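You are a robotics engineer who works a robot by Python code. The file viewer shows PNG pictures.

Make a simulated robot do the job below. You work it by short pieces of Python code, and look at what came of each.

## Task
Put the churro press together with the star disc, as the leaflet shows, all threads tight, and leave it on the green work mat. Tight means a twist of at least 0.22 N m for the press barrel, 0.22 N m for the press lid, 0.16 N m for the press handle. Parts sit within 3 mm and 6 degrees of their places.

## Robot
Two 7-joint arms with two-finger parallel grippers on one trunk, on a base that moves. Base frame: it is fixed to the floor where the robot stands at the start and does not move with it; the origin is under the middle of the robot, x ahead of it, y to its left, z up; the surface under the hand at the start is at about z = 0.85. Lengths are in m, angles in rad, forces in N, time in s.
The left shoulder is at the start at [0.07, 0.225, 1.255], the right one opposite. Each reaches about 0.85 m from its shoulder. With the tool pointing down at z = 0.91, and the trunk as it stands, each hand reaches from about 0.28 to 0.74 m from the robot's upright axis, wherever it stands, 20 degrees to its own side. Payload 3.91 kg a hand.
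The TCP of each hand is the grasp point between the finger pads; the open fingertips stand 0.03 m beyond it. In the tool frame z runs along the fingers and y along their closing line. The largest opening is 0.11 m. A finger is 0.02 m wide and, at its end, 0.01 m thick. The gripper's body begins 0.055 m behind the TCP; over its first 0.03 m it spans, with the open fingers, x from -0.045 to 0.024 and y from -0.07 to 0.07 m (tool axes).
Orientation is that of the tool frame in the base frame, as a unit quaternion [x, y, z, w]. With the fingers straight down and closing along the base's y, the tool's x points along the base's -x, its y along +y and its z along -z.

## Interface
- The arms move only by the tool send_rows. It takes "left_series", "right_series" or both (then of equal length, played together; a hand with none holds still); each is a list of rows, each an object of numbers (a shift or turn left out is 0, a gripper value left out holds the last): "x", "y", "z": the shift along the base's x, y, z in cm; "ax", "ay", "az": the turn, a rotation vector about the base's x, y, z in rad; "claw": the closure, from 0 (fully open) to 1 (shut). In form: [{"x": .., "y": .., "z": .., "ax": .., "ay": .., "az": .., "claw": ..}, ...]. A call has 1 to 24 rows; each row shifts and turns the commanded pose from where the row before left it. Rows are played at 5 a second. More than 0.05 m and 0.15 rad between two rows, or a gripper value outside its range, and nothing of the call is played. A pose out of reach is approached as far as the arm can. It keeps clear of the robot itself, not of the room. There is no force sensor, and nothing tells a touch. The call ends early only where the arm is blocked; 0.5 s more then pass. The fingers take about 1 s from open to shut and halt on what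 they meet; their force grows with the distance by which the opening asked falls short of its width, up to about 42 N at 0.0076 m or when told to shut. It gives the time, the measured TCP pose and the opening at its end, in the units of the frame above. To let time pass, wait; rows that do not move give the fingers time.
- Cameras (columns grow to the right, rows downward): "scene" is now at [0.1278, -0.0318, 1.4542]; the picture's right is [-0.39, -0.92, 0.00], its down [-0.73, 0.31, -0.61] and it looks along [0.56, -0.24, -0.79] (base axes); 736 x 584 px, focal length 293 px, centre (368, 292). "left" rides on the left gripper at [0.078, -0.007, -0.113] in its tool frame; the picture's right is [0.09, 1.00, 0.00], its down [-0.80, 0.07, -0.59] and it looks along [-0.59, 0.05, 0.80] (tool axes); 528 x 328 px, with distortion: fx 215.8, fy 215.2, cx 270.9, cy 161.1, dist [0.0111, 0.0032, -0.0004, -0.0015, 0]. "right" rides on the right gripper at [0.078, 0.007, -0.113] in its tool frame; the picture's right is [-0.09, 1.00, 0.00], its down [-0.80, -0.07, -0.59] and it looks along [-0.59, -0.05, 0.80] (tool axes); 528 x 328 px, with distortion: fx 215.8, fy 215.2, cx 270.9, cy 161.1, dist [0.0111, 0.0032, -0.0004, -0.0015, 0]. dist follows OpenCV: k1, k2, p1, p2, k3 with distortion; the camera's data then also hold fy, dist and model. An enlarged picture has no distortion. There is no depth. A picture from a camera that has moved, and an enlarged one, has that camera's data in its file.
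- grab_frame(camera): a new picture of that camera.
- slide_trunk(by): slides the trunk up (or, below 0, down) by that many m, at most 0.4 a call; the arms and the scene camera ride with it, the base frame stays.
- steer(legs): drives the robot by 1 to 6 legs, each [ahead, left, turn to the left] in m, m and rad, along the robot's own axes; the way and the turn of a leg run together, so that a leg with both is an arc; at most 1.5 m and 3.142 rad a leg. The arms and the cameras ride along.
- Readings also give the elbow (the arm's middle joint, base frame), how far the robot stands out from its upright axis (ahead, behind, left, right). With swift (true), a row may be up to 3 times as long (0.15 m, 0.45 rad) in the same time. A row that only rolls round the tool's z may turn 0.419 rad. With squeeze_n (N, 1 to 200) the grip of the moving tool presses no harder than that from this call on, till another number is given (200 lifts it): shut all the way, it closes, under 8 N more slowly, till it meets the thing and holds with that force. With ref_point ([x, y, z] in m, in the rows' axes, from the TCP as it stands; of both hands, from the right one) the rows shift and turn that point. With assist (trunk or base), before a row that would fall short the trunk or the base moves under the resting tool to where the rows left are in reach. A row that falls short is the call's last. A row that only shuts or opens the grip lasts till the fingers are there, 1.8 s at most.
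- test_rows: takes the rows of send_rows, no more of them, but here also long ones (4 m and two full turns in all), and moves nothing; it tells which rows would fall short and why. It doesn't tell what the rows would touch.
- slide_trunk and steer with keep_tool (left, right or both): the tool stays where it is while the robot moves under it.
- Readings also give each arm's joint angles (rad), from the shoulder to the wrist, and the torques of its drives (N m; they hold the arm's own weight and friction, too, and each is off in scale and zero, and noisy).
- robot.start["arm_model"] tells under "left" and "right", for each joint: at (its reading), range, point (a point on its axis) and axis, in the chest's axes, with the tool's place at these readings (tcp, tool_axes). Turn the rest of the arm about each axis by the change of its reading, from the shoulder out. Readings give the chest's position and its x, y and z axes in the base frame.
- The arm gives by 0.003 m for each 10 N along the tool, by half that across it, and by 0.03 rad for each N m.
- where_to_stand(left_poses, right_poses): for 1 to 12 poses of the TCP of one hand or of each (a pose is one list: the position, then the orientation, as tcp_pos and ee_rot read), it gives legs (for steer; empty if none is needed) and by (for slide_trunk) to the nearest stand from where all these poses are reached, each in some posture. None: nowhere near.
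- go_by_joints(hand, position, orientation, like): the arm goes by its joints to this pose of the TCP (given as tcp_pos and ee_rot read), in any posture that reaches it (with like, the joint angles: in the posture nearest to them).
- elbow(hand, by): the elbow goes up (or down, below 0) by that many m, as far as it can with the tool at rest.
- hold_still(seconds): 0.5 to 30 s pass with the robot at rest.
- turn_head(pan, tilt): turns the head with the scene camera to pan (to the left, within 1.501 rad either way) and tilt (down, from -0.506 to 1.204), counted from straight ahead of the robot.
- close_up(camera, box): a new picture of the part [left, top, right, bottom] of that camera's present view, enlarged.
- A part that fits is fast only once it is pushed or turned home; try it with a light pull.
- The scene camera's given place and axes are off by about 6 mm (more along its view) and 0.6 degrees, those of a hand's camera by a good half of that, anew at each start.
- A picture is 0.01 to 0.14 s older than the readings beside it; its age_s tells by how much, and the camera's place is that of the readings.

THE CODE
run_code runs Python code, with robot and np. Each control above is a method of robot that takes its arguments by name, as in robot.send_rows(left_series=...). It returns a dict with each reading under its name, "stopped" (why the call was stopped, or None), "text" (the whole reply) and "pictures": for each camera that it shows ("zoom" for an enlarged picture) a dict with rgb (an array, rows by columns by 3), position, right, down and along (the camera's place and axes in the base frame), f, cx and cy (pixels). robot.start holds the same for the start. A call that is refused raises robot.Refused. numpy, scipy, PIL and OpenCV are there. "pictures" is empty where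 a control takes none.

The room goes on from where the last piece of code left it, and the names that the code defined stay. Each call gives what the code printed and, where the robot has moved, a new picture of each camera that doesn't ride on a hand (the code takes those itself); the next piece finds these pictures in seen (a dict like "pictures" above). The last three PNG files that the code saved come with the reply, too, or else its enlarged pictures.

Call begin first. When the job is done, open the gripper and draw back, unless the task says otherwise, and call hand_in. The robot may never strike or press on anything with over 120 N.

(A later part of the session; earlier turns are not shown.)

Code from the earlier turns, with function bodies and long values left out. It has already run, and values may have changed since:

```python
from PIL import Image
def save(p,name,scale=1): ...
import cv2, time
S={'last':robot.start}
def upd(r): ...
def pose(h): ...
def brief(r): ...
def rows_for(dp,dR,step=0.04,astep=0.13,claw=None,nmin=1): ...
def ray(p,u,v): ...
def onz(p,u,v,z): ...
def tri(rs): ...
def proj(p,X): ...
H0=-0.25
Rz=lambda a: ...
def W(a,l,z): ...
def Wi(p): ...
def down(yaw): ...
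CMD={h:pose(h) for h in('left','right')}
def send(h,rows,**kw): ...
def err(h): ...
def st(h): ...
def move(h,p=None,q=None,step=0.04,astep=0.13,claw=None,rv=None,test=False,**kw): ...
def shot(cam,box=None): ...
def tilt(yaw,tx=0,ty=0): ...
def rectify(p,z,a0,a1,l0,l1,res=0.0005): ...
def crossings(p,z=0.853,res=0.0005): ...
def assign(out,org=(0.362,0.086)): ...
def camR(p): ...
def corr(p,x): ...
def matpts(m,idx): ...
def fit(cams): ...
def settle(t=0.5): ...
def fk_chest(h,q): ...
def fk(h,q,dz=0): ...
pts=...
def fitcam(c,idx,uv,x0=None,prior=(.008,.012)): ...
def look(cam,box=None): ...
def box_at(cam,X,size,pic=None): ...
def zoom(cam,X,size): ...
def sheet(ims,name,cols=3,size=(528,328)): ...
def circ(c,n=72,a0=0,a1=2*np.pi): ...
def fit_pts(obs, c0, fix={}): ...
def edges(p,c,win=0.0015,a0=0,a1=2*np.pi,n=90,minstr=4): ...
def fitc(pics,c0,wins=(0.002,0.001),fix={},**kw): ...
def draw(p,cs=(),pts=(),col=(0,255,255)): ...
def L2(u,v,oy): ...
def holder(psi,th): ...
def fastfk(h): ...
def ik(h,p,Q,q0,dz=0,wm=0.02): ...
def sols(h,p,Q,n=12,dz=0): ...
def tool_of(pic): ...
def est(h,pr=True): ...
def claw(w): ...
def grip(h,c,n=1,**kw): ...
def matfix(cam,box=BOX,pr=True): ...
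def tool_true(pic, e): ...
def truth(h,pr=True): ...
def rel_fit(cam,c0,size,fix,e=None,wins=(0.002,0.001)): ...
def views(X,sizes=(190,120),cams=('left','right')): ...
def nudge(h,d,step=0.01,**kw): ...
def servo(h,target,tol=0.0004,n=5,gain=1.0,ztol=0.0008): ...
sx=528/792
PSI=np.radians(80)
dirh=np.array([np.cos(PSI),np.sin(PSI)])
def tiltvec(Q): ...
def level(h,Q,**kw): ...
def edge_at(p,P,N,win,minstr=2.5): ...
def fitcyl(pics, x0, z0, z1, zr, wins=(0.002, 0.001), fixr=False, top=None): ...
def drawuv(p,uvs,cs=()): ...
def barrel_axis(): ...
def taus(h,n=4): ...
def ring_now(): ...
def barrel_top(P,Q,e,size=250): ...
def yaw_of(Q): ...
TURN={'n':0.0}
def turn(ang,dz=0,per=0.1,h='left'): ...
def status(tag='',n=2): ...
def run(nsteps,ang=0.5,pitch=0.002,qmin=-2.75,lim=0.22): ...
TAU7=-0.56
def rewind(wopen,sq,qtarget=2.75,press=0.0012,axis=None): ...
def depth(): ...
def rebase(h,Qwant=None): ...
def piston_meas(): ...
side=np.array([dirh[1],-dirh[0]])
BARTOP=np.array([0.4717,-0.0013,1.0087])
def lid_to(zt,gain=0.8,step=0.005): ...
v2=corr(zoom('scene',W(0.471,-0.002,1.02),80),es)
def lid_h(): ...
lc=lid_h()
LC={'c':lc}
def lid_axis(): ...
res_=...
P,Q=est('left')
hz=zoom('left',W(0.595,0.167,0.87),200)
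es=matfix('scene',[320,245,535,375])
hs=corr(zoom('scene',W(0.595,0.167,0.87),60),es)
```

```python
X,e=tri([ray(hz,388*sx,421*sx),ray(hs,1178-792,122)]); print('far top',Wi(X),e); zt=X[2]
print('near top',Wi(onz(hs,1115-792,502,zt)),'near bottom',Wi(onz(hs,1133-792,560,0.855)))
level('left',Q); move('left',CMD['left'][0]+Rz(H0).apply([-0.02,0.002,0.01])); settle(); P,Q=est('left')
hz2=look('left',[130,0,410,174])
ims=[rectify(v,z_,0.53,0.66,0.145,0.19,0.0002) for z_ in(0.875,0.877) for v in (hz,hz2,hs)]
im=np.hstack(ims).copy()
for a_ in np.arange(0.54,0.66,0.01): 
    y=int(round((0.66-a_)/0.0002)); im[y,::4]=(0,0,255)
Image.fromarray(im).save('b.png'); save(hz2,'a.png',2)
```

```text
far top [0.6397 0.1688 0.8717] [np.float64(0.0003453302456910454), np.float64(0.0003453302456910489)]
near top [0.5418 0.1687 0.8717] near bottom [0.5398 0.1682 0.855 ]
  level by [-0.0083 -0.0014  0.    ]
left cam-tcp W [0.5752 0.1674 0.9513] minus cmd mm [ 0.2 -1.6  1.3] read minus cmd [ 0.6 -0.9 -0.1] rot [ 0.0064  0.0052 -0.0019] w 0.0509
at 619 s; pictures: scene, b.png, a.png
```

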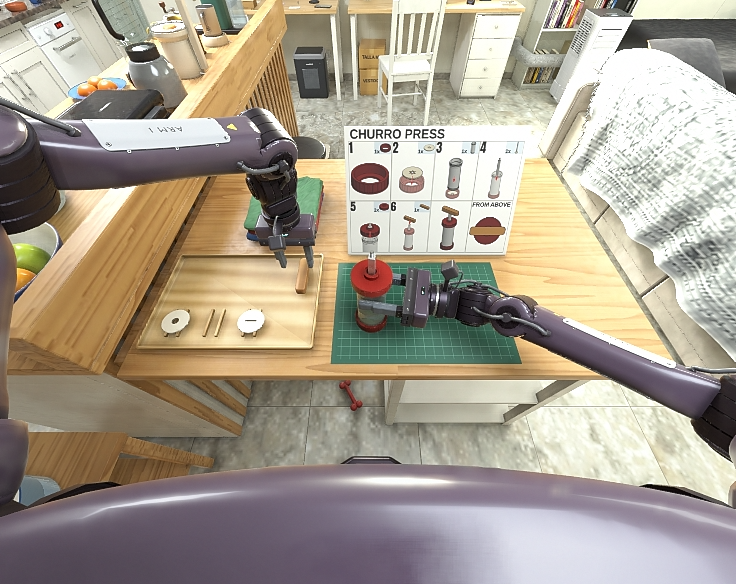

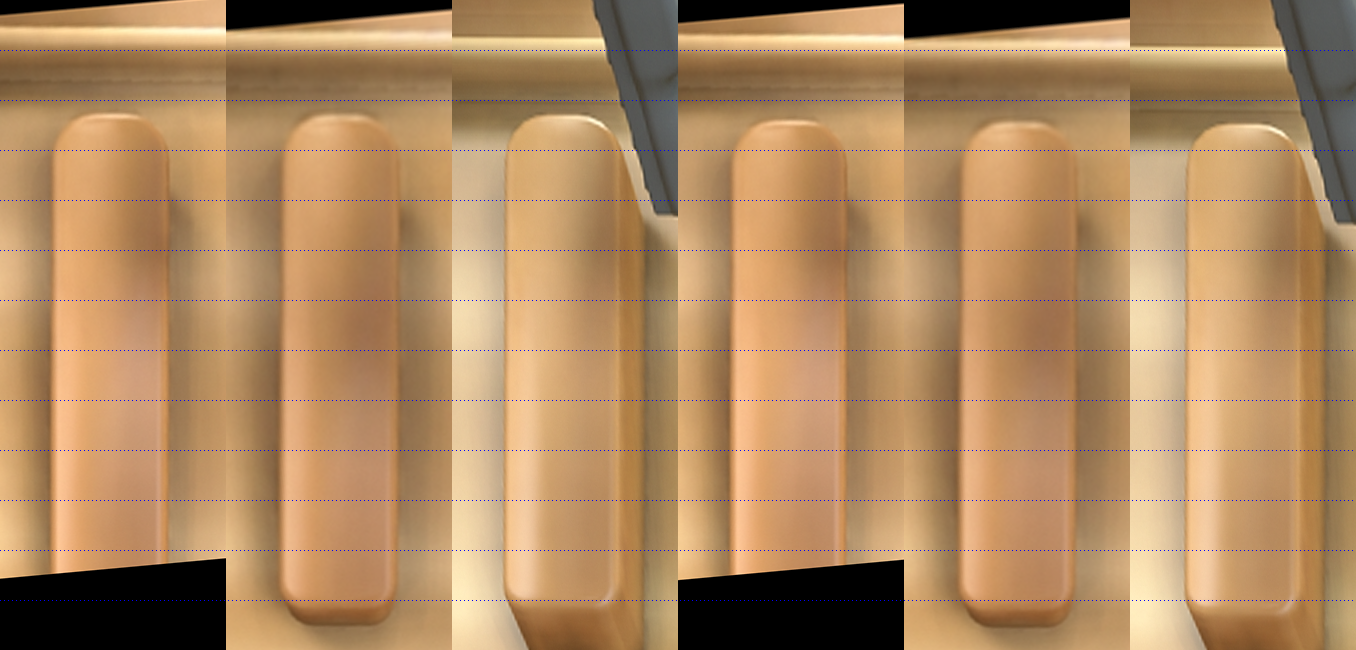

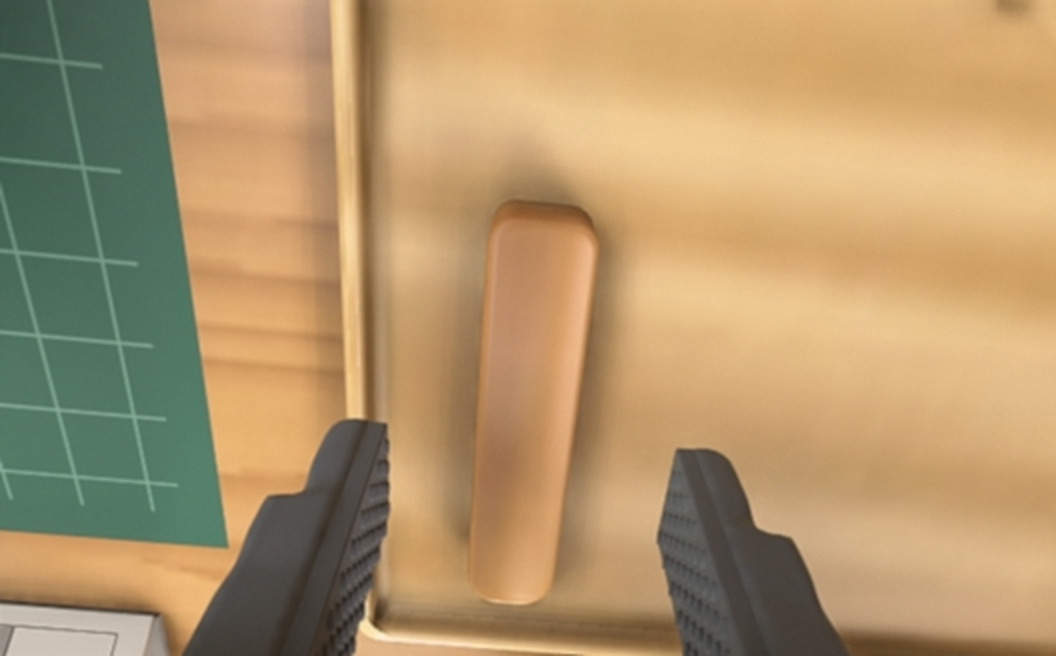

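```python
HC=np.array([0.588,0.1675,0.875])
move('left',CMD['left'][0]+Rz(H0).apply(np.r_[HC[:2]-Wi(P)[:2],0.905-P[2]]),rv=tiltvec(Q)*0.8,step=0.015); settle(); P,Q=est('left'); print(Rz(-H0).apply(tiltvec(Q)),yaw_of(Q))
nudge('left',np.r_[0.7*(HC[:2]-Wi(P)[:2]),0.8895-P[2]],step=0.008); settle(); P,Q=est('left'); print(Rz(-H0).apply(tiltvec(Q)),yaw_of(Q))
def rect_tool(pic,zt,x0=-0.06,x1=0.06,y0=-0.025,y1=0.025,res=0.0002,marks=(-0.05,0,0.05)):
    P,Q=tool_of(pic); xs=np.arange(x0,x1,res); ys=np.arange(y0,y1,res); Y,X=np.meshgrid(ys,xs,indexing='ij')
    uv=proj(pic,P+Q.apply(np.c_[X.ravel(),Y.ravel(),np.full(X.size,zt)])).reshape(*X.shape,2).astype('f4')
    im=cv2.remap(pic['rgb'],uv[...,0].copy(),uv[...,1].copy(),cv2.INTER_CUBIC)
    for m in marks: im[::4,int(round((m-x0)/res))]=(0,0,255)
    im[int(round(-y0/res)),::4]=(0,0,255)
    return cv2.resize(im,None,fx=2,fy=2,interpolation=cv2.INTER_CUBIC)
hz3=look('left',[110,0,430,199])
Image.fromarray(rect_tool(hz3,P[2]-0.875)).save('b.png'); save(hz3,'a.png',2)
```

```text
left cam-tcp W [0.5882 0.1695 0.9045] minus cmd mm [0.4 0.4 0.7] read minus cmd [ 1.1 -0.3 -0.2] rot [ 0.0057  0.0075 -0.0022] w 0.0509
[ 0.0011 -0.0031  0.    ] -0.002175946438431126
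left cam-tcp W [0.5894 0.1673 0.8881] minus cmd mm [ 1.7 -0.4 -0.6] read minus cmd [ 0.7 -0.2 -1.9] rot [ 0.0052  0.0077 -0.0021] w 0.0509
[ 0.0015 -0.0033  0.    ] -0.002148450191669741
at 621 s; pictures: scene, b.png, a.png
```

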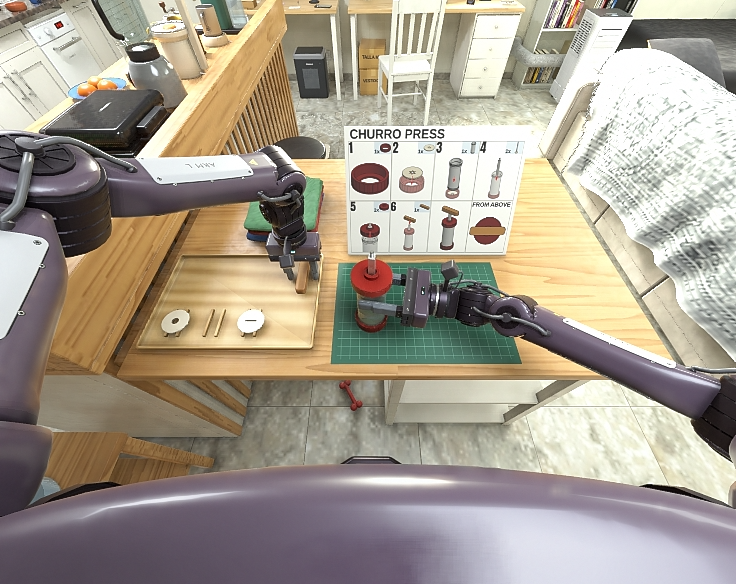

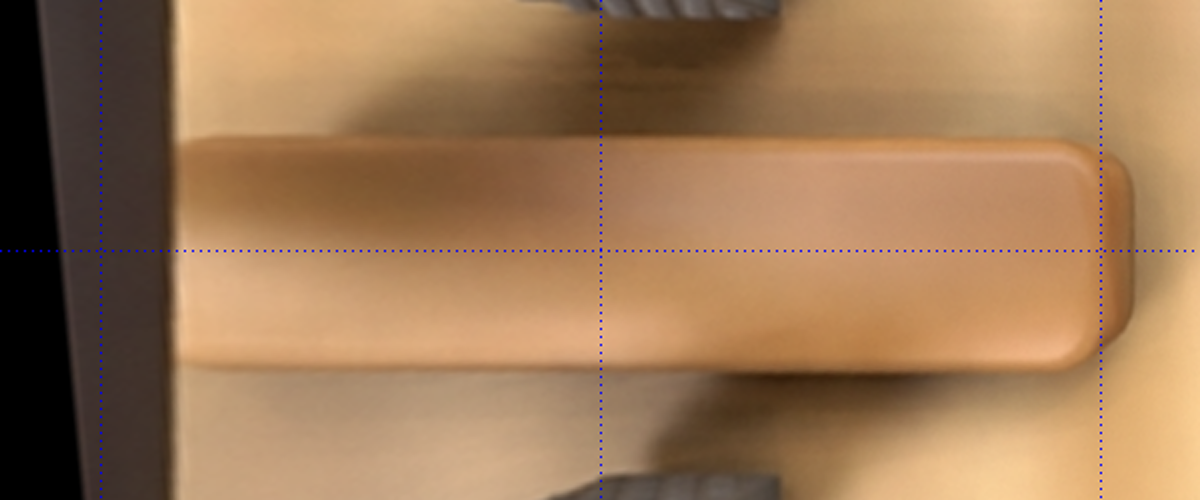

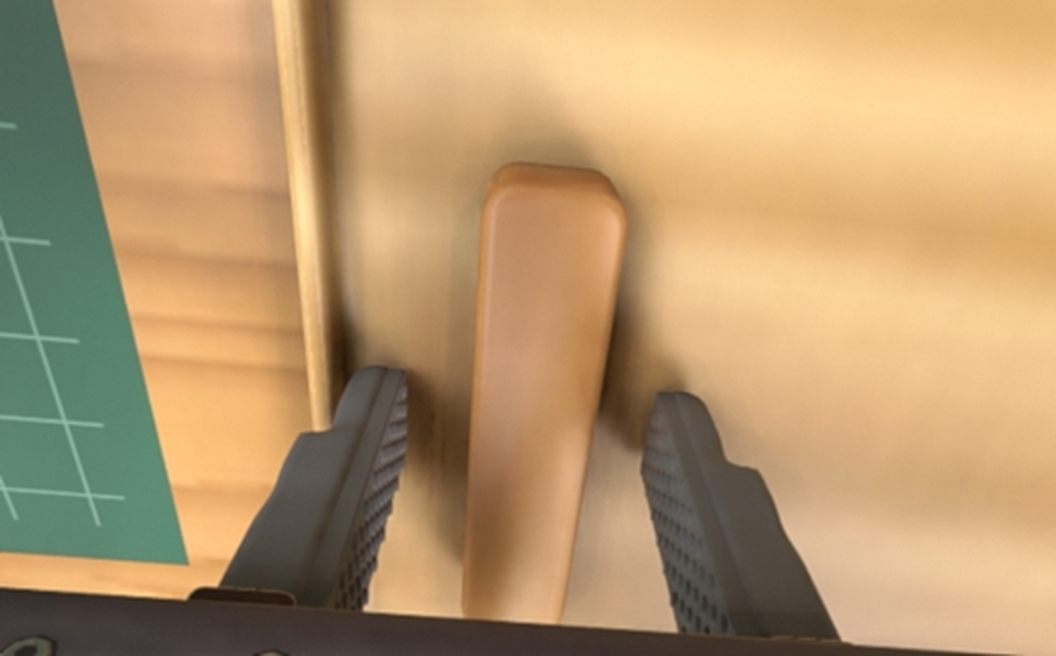

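```python
nudge('left',[0,0,0.0008]); grip('left',1.0,squeeze_n=18); settle(); est('left')
nudge('left',[0,0,0.05],step=0.012); move('left',W(0.52,0.15,1.19),rv=[0,0,0],step=0.03); settle(); st('left')
grip('right',claw(0.10)); settle(); rebase('right')
nudge('right',np.r_[-0.10*dirh,0.0],step=0.02); move('right',W(0.48,-0.11,1.07),step=0.02); move('right',W(0.495,-0.06,1.08),holder(PSI,np.radians(-32)),step=0.02); settle(); st('right'); st('left')
P,Q=est('left')
uz=zoom('right',P-[0,0,0.033],160)
sheet([look('right'),draw(uz,[],[P+Q.apply([0,0.0003,0.034])])],'a.png',cols=2,size=(792,492))
```

```text
left cam-tcp W [0.5878 0.1681 0.8903] minus cmd mm [0.2 0.4 0.8] read minus cmd [-1.3  0.2 -2.5] rot [-0.0008  0.0058 -0.0031] w 0.0238
left t 628.6 W [0.5191 0.1506 1.1871] err mm [-0.7  0.8 -2.9] rot [ 0.004  0.009 -0.001] w 0.0238 
   q [2.431, 0.38, -2.232, 1.538, -1.342, 0.791, 2.553] tau [15.13, 1.79, 5.19, -6.13, -0.1, -0.16, -0.48] elb [0.268 0.32  1.46 ]
right t 636.1 W [ 0.4928 -0.0602  1.0808] err mm [-2.2  0.3  0.8] rot [-0.007 -0.001 -0.004] w 0.0998 
   q [0.421, 0.764, -0.888, 1.66, 0.126, 1.0, -2.117] tau [11.99, 3.89, 7.38, 5.84, 1.03, 0.41, -0.14] elb [ 0.172 -0.422  1.053]
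left t 636.1 W [0.5193 0.1495 1.1881] err mm [-0.7 -0.3 -1.9] rot [ 0.004  0.009 -0.001] w 0.0238 
   q [2.431, 0.382, -2.232, 1.539, -1.342, 0.791, 2.555] tau [15.27, 1.29, 5.14, -5.68, -0.17, -0.1, -0.53] elb [0.268 0.32  1.46 ]
left cam-tcp W [0.519  0.1496 1.1891] minus cmd mm [-1.  -0.4 -0.9] read minus cmd [-0.7 -0.5 -1.9] rot [ 0.0029  0.0076 -0.0015] w 0.0238
at 636 s; pictures: scene, a.png
```

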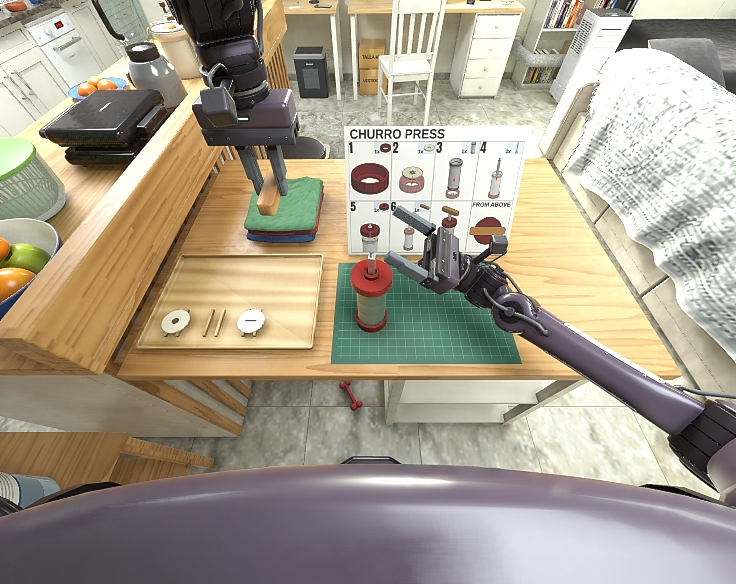

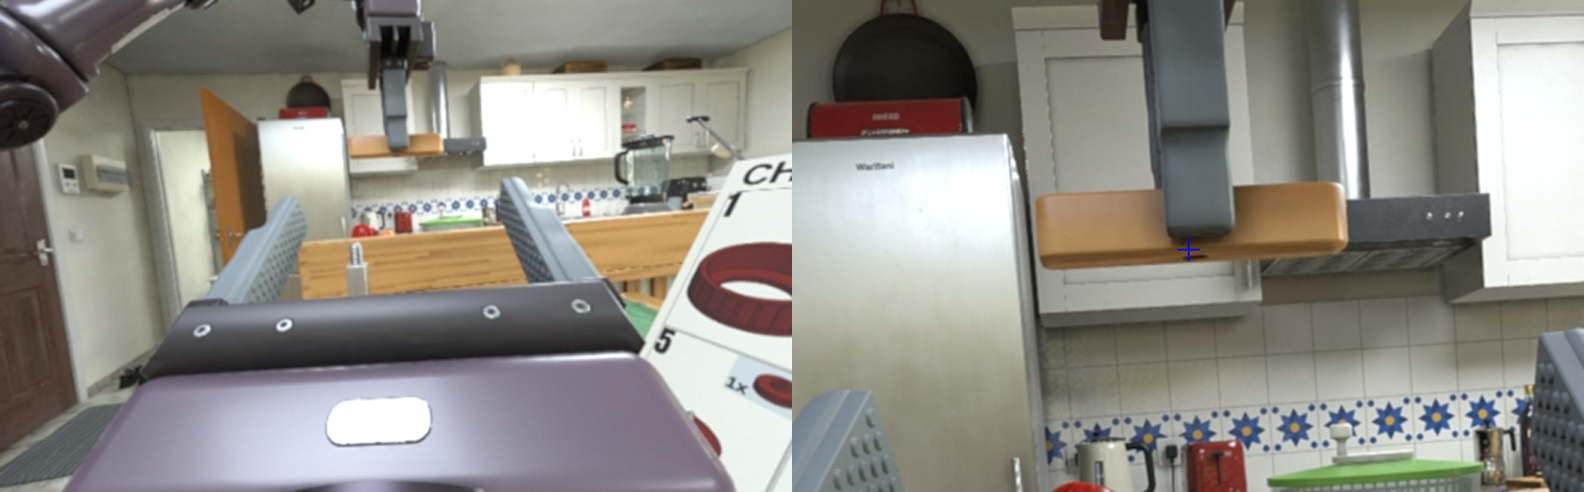

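```python
Q0=CMD['left'][1]
t=move('left',W(0.51,0.10,1.19),rv=Rz(H0).apply([-0.55,0,0]),test=True)
if 'every' in t:
    move('left',W(0.51,0.10,1.19),rv=Rz(H0).apply([-0.55,0,0]),step=0.02,astep=0.08); settle(); P,Q=est('left'); st('left')
    uz=zoom('right',P+Q.apply([0,0,0.033]),130); uz['raw0']=uz['raw']
    def rect_in(pic,P,Q,zt,x0=-0.06,x1=0.06,y0=-0.025,y1=0.025,res=0.0002,marks=(-0.05,-0.01,0,0.01,0.05)):
        xs=np.arange(x0,x1,res); ys=np.arange(y0,y1,res); Y,X=np.meshgrid(ys,xs,indexing='ij')
        uv=proj(pic,P+Q.apply(np.c_[X.ravel(),Y.ravel(),np.full(X.size,zt)])).reshape(*X.shape,2).astype('f4')
        im=cv2.remap(pic['rgb'],uv[...,0].copy(),uv[...,1].copy(),cv2.INTER_CUBIC)
        for m in marks: im[::4,int(round((m-x0)/res))]=(0,0,255)
        im[int(round(-y0/res)),::4]=(0,0,255)
        return cv2.resize(im,None,fx=2,fy=2,interpolation=cv2.INTER_CUBIC)
    Image.fromarray(rect_in(uz,P,Q,0.035)).save('b.png'); save(uz,'a.png',2)
```

```text
every row is in reach
left cam-tcp W [0.5108 0.0993 1.1891] minus cmd mm [ 0.8 -0.7 -0.9] read minus cmd [-0.2 -1.4 -2.8] rot [0.0051 0.0065 0.0009] w 0.0238
left t 639.0 W [0.5098 0.0986 1.1872] err mm [-0.6 -1.3 -2.8] rot [ 0.005  0.007 -0.001] w 0.0238 
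   q [2.251, 0.754, -1.99, 1.714, -0.995, 0.775, 2.786] tau [15.0, 0.07, 7.73, -4.66, 0.67, 0.18, -0.58] elb [0.26  0.414 1.395]
at 639 s; pictures: scene, b.png, a.png
```

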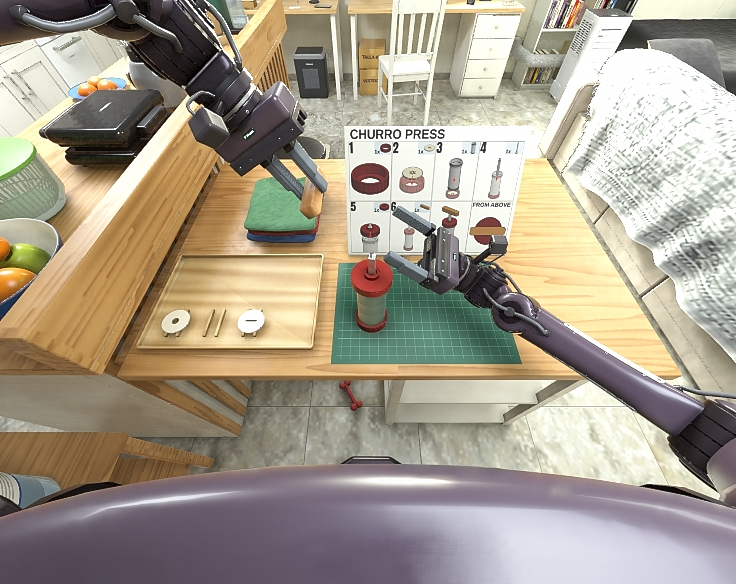

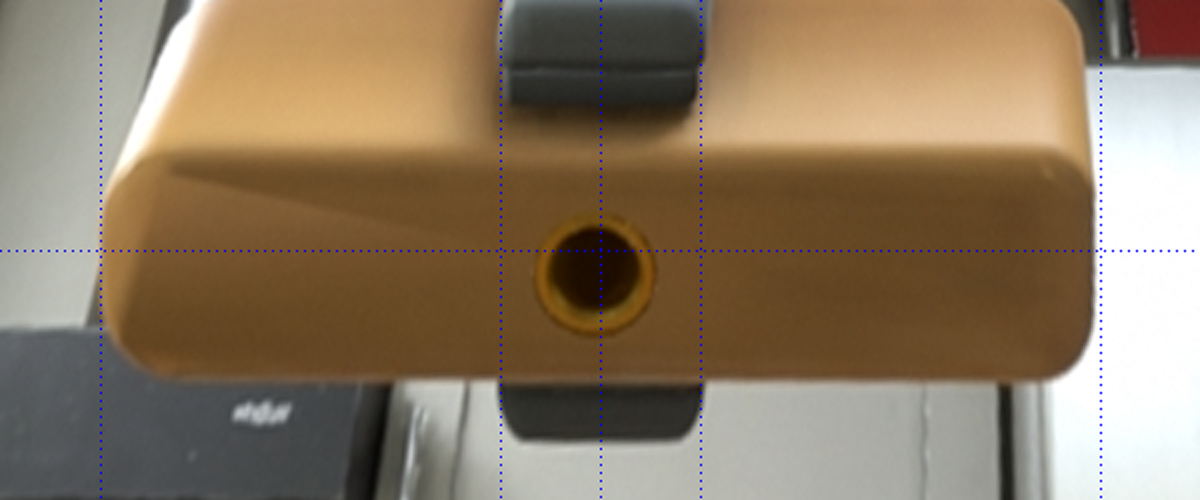

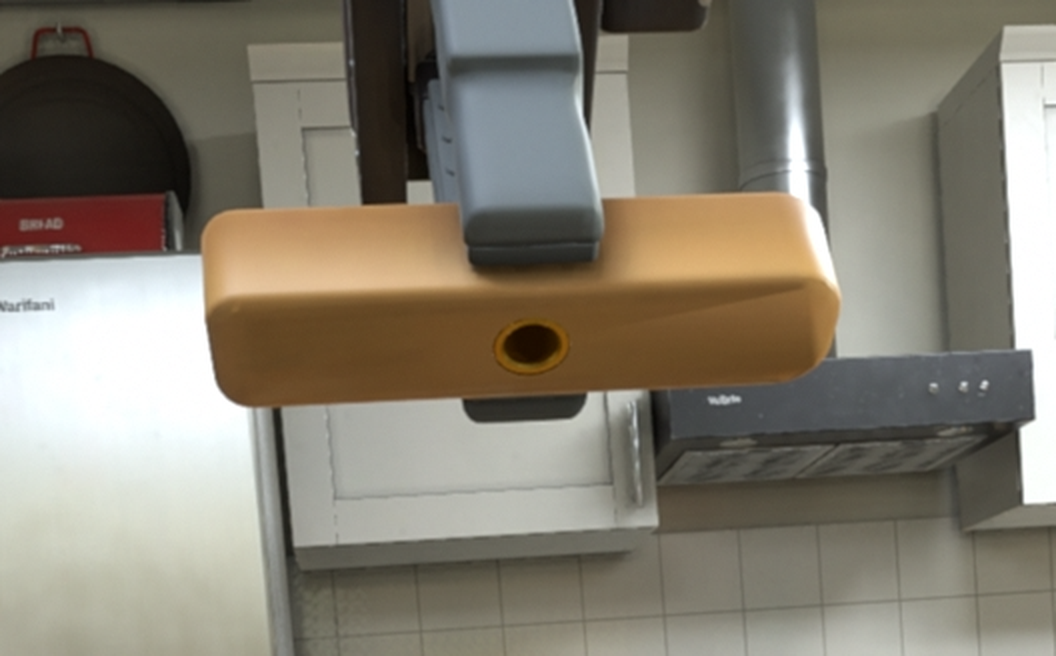

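```python
HT=np.array([-0.0005,0.0002,0.036])
move('left',W(0.51,0.14,1.17),down(-0.15),step=0.02,astep=0.08)
move('right',W(0.455,-0.12,1.07),holder(PSI,0.0),step=0.02); grip('right',claw(0.04)); move('right',W(*(np.r_[BARTOP[:2]-0.065*dirh,1.038])),step=0.015); settle(); est('right'); st('right')
es=matfix('scene',[320,245,535,375]); er=matfix('right',[0,60,528,388-60])
vr=corr(zoom('right',W(0.4717,-0.001,1.055),110),er); vsn=corr(zoom('scene',W(0.4717,-0.001,1.06),50),es)
v2=[corr(zoom('right',W(0.4717,-0.001,1.015),200),er),corr(zoom('scene',W(0.4717,-0.001,1.015),80),es)]
lc=fitc(v2,[0.4717,-0.001,1.0136,0.0388],wins=(0.002,0.001,0.0006))
pts=[W(lc[0],lc[1],1.0625),W(lc[0],lc[1],1.076)]
sheet([draw(vr,[],pts),draw(vsn,[],pts)]+[draw(v,[lc]) for v in v2],'a.png',cols=2,size=(792,584))
Image.fromarray(rectify(vsn,1.0622,lc[0]-0.015,lc[0]+0.015,lc[1]-0.015,lc[1]+0.015,0.00005)).save('b.png')
```

```text
right cam-tcp W [ 0.4597 -0.0657  1.0373] minus cmd mm [-0.8 -0.4 -0.7] read minus cmd [-1.3  0.3 -0.2] rot [ 0.0011 -0.0025 -0.002 ] w 0.0404
right t 646.6 W [ 0.4591 -0.065   1.0378] err mm [-1.2  0.6 -0.2] rot [-0.001  0.001 -0.002] w 0.0404 
   q [0.576, 1.08, -1.018, 1.916, -0.208, 0.637, -2.229] tau [10.53, 6.41, 8.51, 4.29, 1.43, 0.68, -0.11] elb [ 0.162 -0.485  1.131]
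matfix scene 137 of 137 [-0.1  0.3 -0.   0.4  0.1 -0.4] rms 0.09
Traceback (most recent call last):
  File "code78", line 5, in <module>
    es=matfix('scene',[320,245,535,375]); er=matfix('right',[0,60,528,388-60])
                                             ~~~~~~^^^^^^^^^^^^^^^^^^^^^^^^^^^
  File "code25", line 3, in matfix
    c=look(cam,box); out,uv=crossings(c,MAT[2]);
                            ~~~~~~~~~^^^^^^^^^^
  File "code11", line 19, in crossings
    uv=proj(p,np.array([W(a,l,z) for a,l in out]))
  File "code5", line 19, in proj
    X=np.atleast_2d(X)-np.array(p['position'])
      ~~~~~~~~~~~~~~~~^~~~~~~~~~~~~~~~~~~~~~~~
ValueError: operands could not be broadcast together with shapes (1,0) (3,)
at 647 s; pictures: scene, 1657_zoom.png, 1658_zoom.png
```

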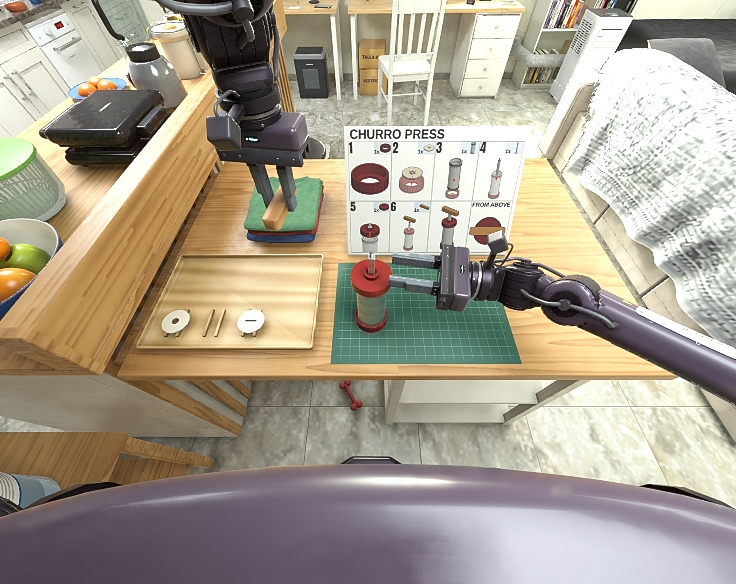

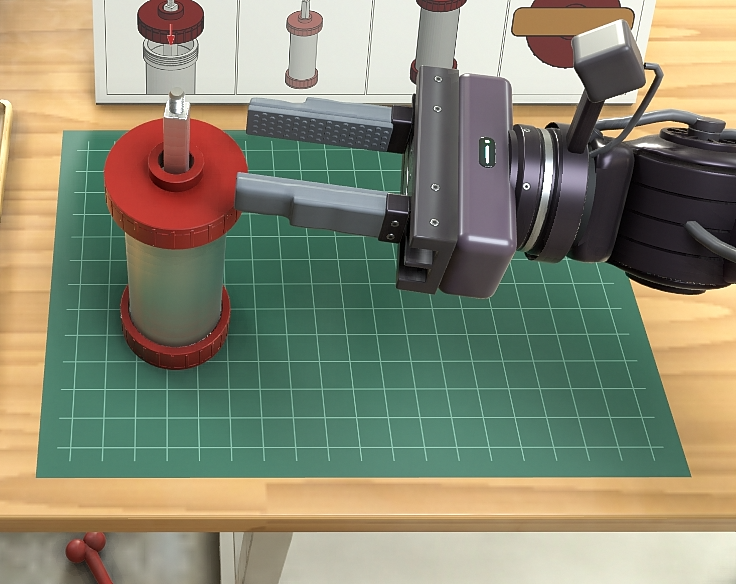

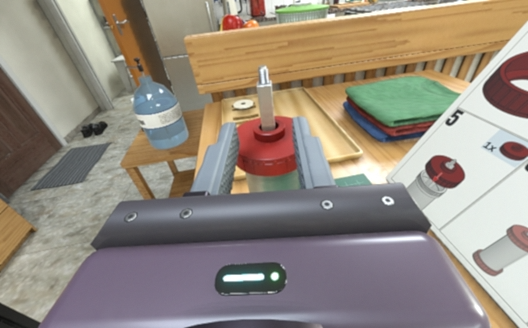

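```python
vr=zoom('right',W(0.4717,-0.001,1.055),110); vsn=corr(zoom('scene',W(0.4717,-0.001,1.06),50),es)
v2=[zoom('right',W(0.4717,-0.001,1.015),200),corr(zoom('scene',W(0.4717,-0.001,1.015),80),es)]
lc=fitc(v2[1:],[0.4717,-0.001,1.0136,0.0388],fix={2:1.0136},wins=(0.002,0.001,0.0006))
pts=[W(lc[0],lc[1],1.0625),W(lc[0],lc[1],1.076)]
sheet([draw(vr,[],pts),draw(vsn,[],pts)]+[draw(v,[lc]) for v in v2],'a.png',cols=2,size=(792,584))
Image.fromarray(rectify(vsn,1.0622,lc[0]-0.015,lc[0]+0.015,lc[1]-0.015,lc[1]+0.015,0.00005)).save('b.png')
```

```text
circle [ 0.4715 -0.0012  1.0136  0.0389] med 0.06 n [83]
at 647 s; pictures: a.png, b.png
```

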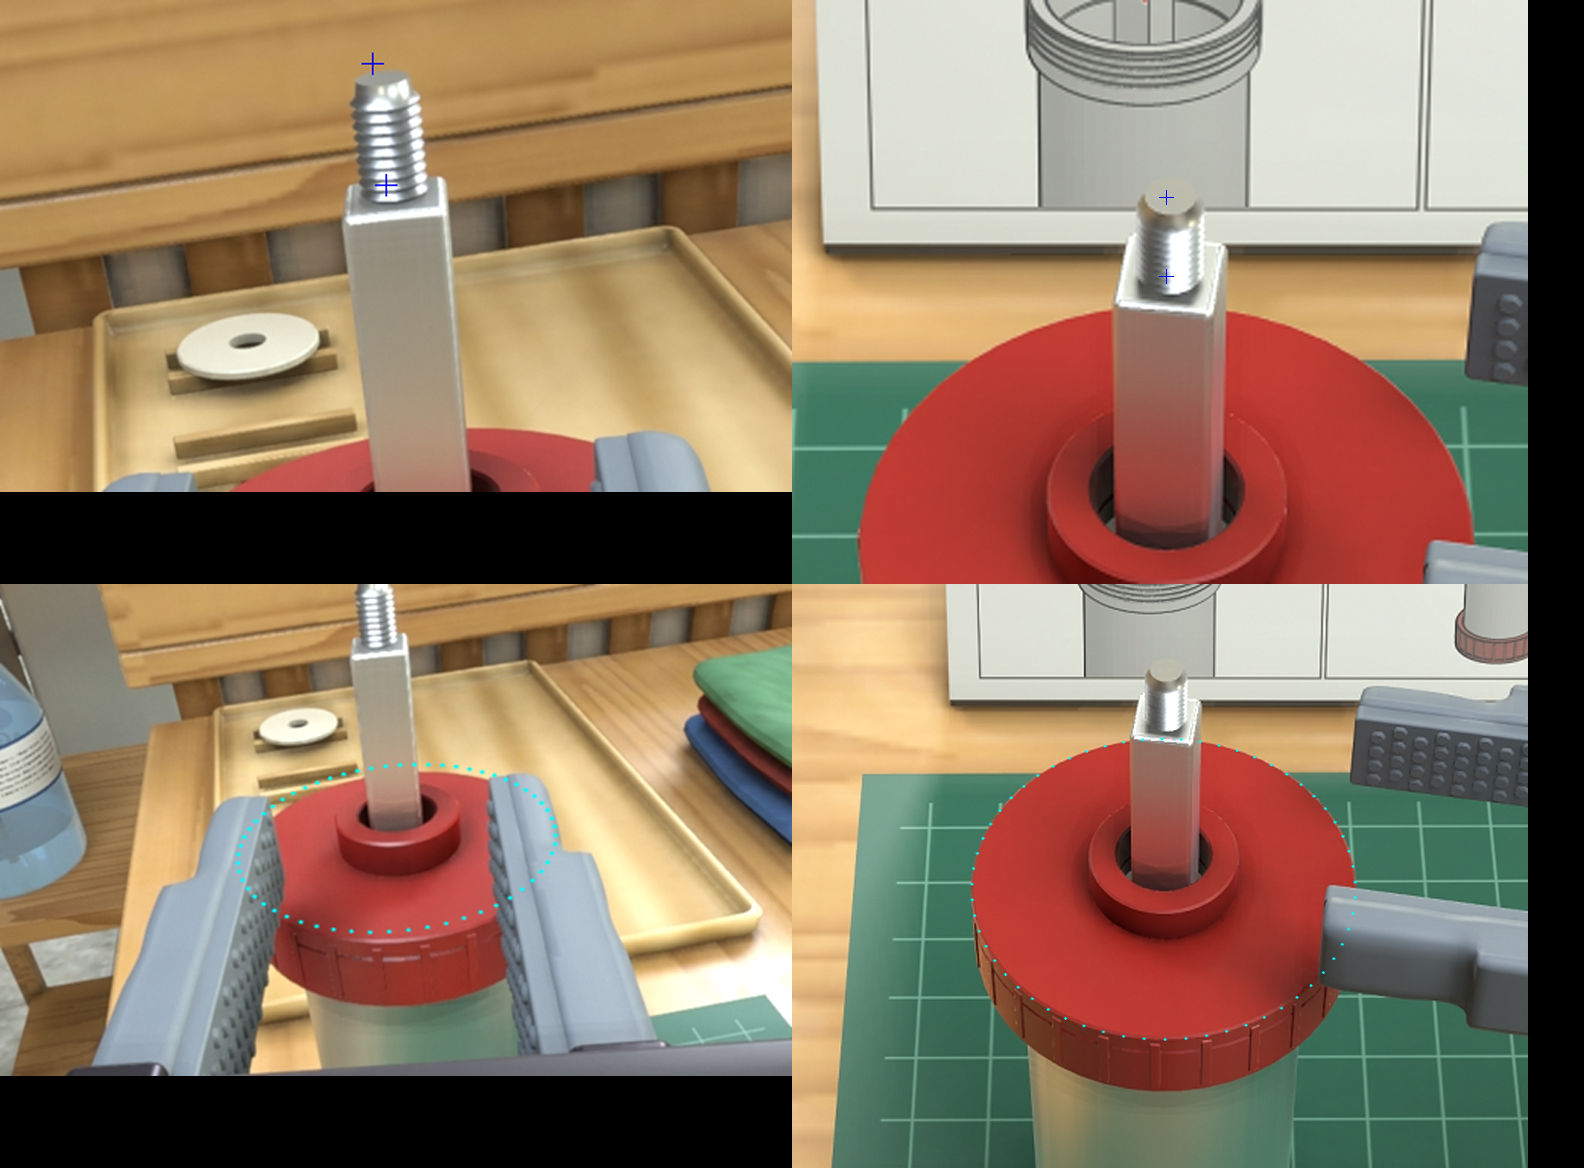

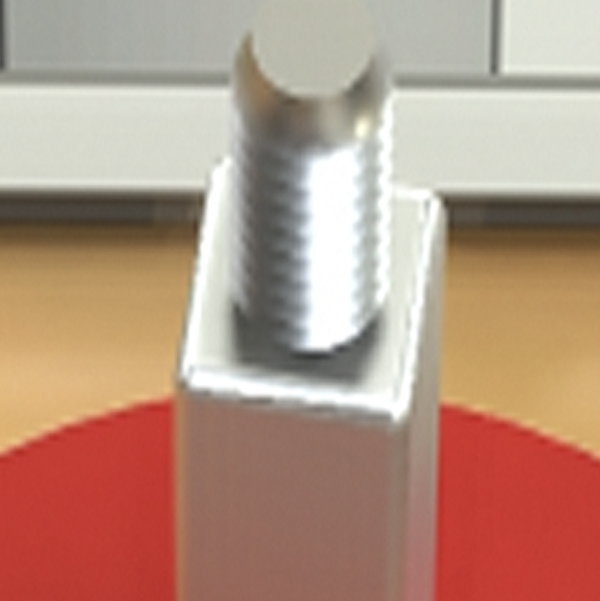

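```python
ROD=np.array([0.4721,-0.0016])
P,Q=est('right',False)
tgt=np.r_[ROD-0.014*dirh+0.0008*side,1.0365]
nudge('right',tgt-Wi(P),step=0.012); settle(); P,Q=est('right')
def rod_in_right():
    v=zoom('right',W(ROD[0],ROD[1],1.055),130); P,Q=tool_of(v)
    zt=Q.inv().apply(W(ROD[0],ROD[1],1.05)-P)[2]-0.006
    ys=np.arange(-0.015,0.015,0.00005); xs=np.arange(0.045,-0.012,-0.00005*2); X,Y=np.meshgrid(xs,ys[::2],indexing='ij')
    uv=proj(v,P+Q.apply(np.c_[X.ravel(),Y.ravel(),np.full(X.size,zt)])).reshape(*X.shape,2).astype('f4')
    im=cv2.remap(v['rgb'],uv[...,0].copy(),uv[...,1].copy(),cv2.INTER_CUBIC)
    for y in(-0.006,0,0.006): im[::4,int(round((y+0.015)/0.0001))]=(0,0,255)
    return v,im
v,im=rod_in_right()
sheet([v,im,zoom('scene',W(0.4717,-0.02,1.04),80)],'a.png',cols=3,size=(600,584))
```

```text
right cam-tcp W [ 0.4709 -0.0133  1.0371] minus cmd mm [-0.3  1.8 -0.2] read minus cmd [-0.3 -0.5 -1. ] rot [ 0.003  -0.0016 -0.0016] w 0.0404
at 649 s; pictures: scene, a.png
```

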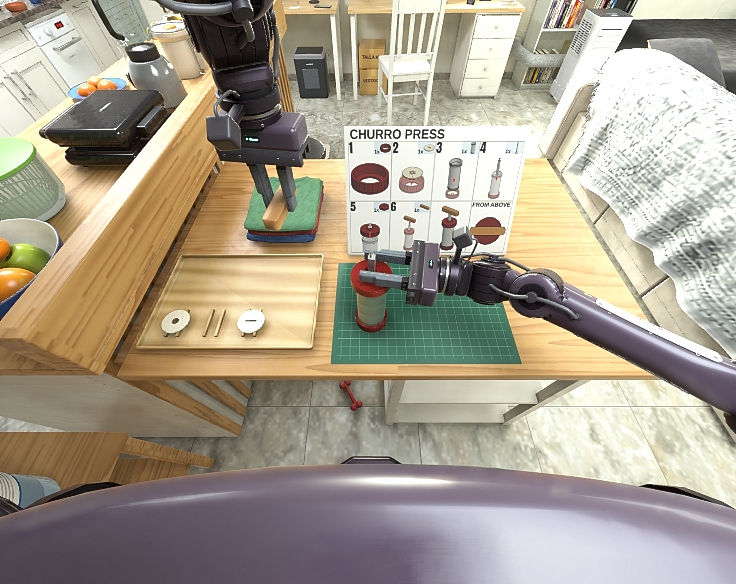

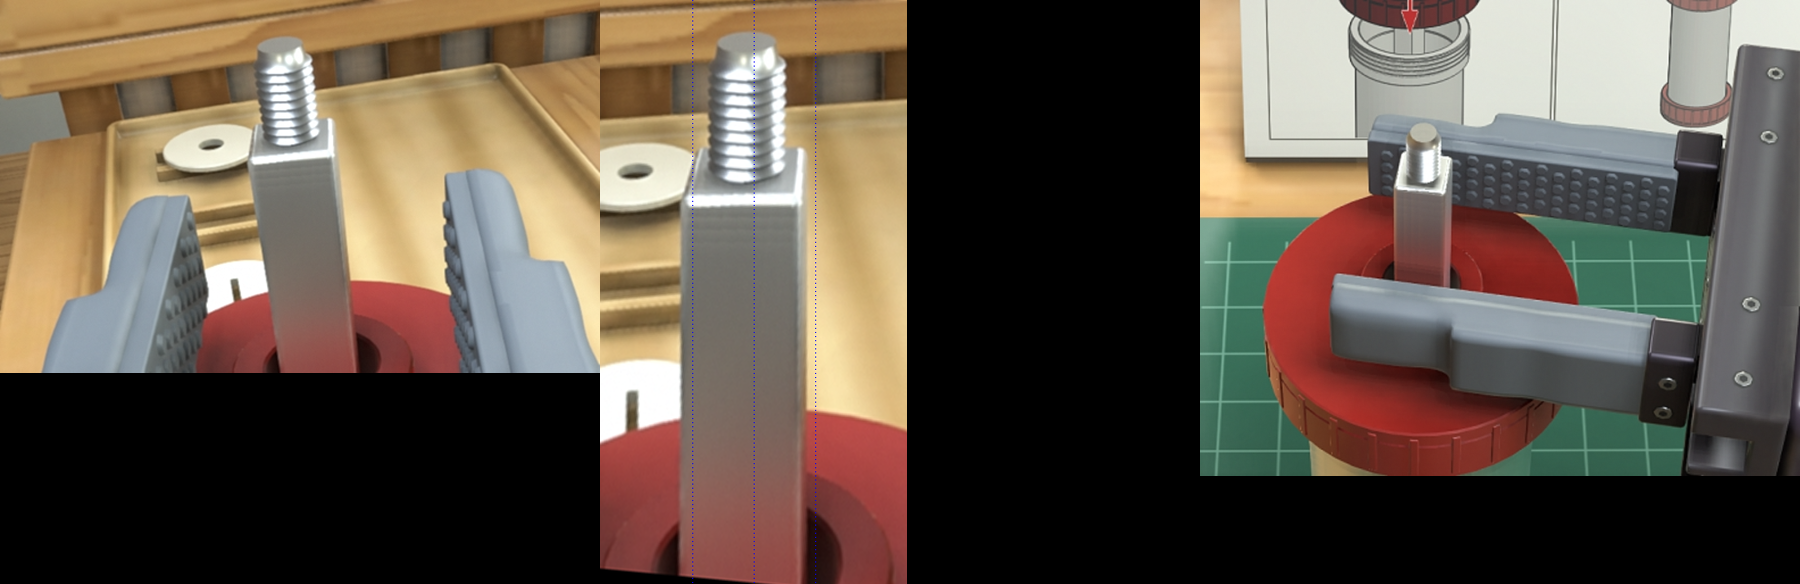

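```python
nudge('right',np.r_[-0.0007*side,0]); settle(); grip('right',1.0,squeeze_n=42); settle(); st('right')
move('left',W(0.475,0.06,1.15),step=0.025); move('left',W(0.4721,-0.0016,1.15),step=0.02); settle(); P,Q,e=truth('left'); level('left',Q); settle()
P,Q,e=truth('left'); print(Rz(-H0).apply(tiltvec(Q))); st('left')
es=matfix('scene',[320,245,535,375])
vr=zoom('right',W(0.4717,-0.001,1.085),150); vsn=corr(zoom('scene',W(0.4717,-0.001,1.085),70),es)
pts=[W(*ROD,1.0625),W(*ROD,1.076),P+Q.apply(HT)]
sheet([draw(vr,[],pts),draw(vsn,[],pts),look('left'),zoom('scene',W(0.47,-0.03,1.05),200)],'a.png',cols=2,size=(792,584))
```

```text
right t 651.6 W [ 0.4705 -0.0158  1.037 ] err mm [-0.2 -0.7 -0.2] rot [ 0.001 -0.001 -0.002] w 0.011 
   q [0.632, 0.934, -1.052, 1.876, -0.248, 0.529, -2.25] tau [11.87, 4.15, 8.58, 4.49, 1.58, 0.62, -0.13] elb [ 0.191 -0.457  1.106]
matfix left 38 of 38 [-0.3 -0.2 -0.4  1.2  1.9  0.6] rms 0.08
left TRUE W [ 0.473  -0.0018  1.1494] minus cmd [ 0.9 -0.2 -0.6] rot [0.005  0.0057 0.003 ]
  level by [-0.005  -0.0057  0.    ]
matfix left 38 of 40 [ 0.6  0.4 -1.3 -0.5  0.5 -0.3] rms 0.08
left TRUE W [ 0.4725 -0.0012  1.1502] minus cmd [0.4 0.4 0.2] rot [0.0106 0.0109 0.0033]
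[-0.0056 -0.0052  0.    ]
left t 656.7 W [ 0.4737 -0.0012  1.1472] err mm [ 1.7 -0.1 -2.8] rot [0.011 0.009 0.003] w 0.0238 
   q [2.313, 0.126, -2.021, 1.569, -1.239, 0.738, 2.826] tau [14.95, 4.44, 5.2, -5.64, -0.14, -0.04, -0.56] elb [0.299 0.244 1.45 ]
matfix scene 134 of 135 [-0.1  0.3 -0.   0.6  0.1 -0.4] rms 0.09
at 657 s; pictures: scene, a.png
```

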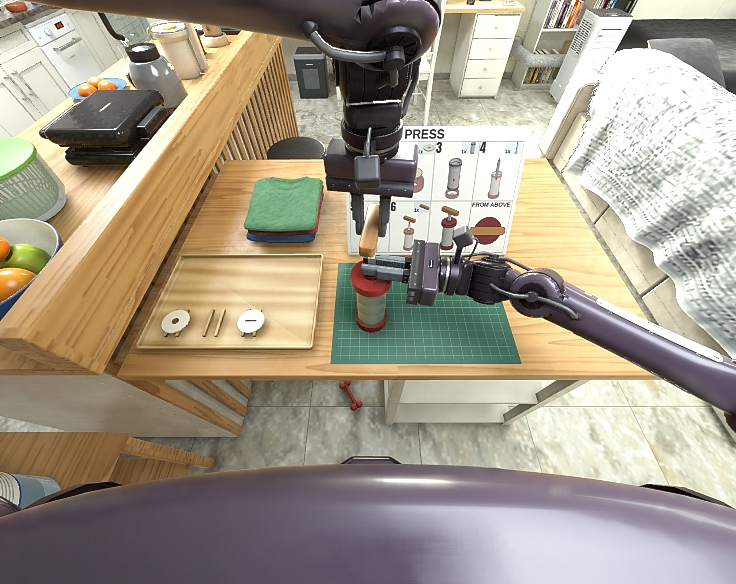

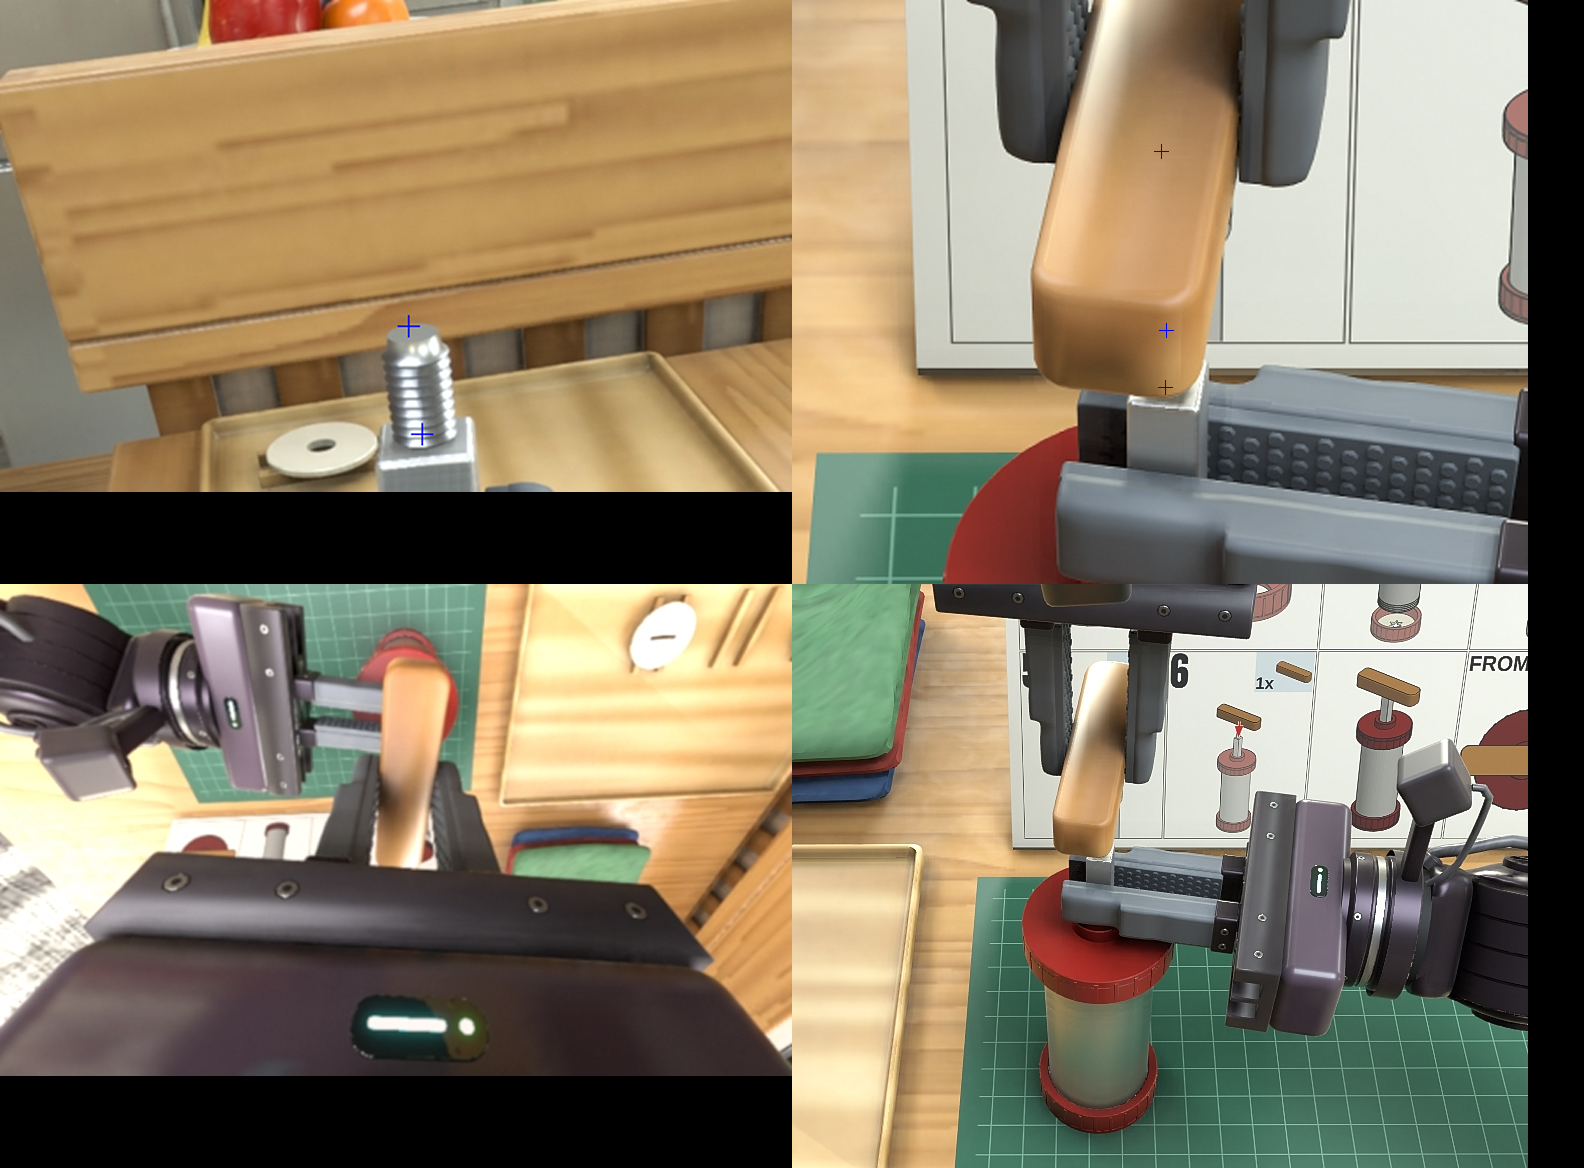

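```python
ROD=np.array([0.4722,-0.0018])
def h_to(zt,gain=0.5,step=0.005):
    P,Q,e=truth('left',False); g=Wi(P+Q.apply(HT)); d=ROD-g[:2]
    nudge('left',[gain*d[0],gain*d[1],zt-P[2]],step=step); settle(); P,Q,e=truth('left',False); g=Wi(P+Q.apply(HT))
    print(zt,'TCP',Wi(P),'hole off',(1000*(g[:2]-ROD)).round(1),'tilt',Rz(-H0).apply(tiltvec(Q))[:2],S['last']['left_joint torques']); return P,Q,e
h_to(1.125); P,Q,e=h_to(1.116)
def hview():
    P,Q,e=truth('left',False); es=matfix('scene',[320,245,535,375],pr=False)
    vr=zoom('right',W(0.4717,-0.001,1.078),110); vsn=corr(zoom('scene',W(0.4717,-0.001,1.075),60),es)
    pts=[W(*ROD,1.0625),W(*ROD,1.076),P+Q.apply(HT),P+Q.apply([0,-0.023,0.031]),P+Q.apply([0,0.023,0.031])]
    sheet([draw(vr,[],pts),draw(vsn,[],pts)],'a.png',cols=2,size=(792,584)); return vr,vsn
vr,vsn=hview()
```

```text
1.125 TCP [ 0.4712 -0.0029  1.1251] hole off [-0.3 -1. ] tilt [0.001  0.0033] [15.87, 4.77, 5.63, -5.86, -0.17, -0.02, -0.49]
1.116 TCP [ 0.4717 -0.003   1.1154] hole off [ 0.1 -1.1] tilt [0.002  0.0025] [15.89, 4.66, 5.59, -5.72, -0.18, -0.08, -0.54]
at 660 s; pictures: scene, a.png
```

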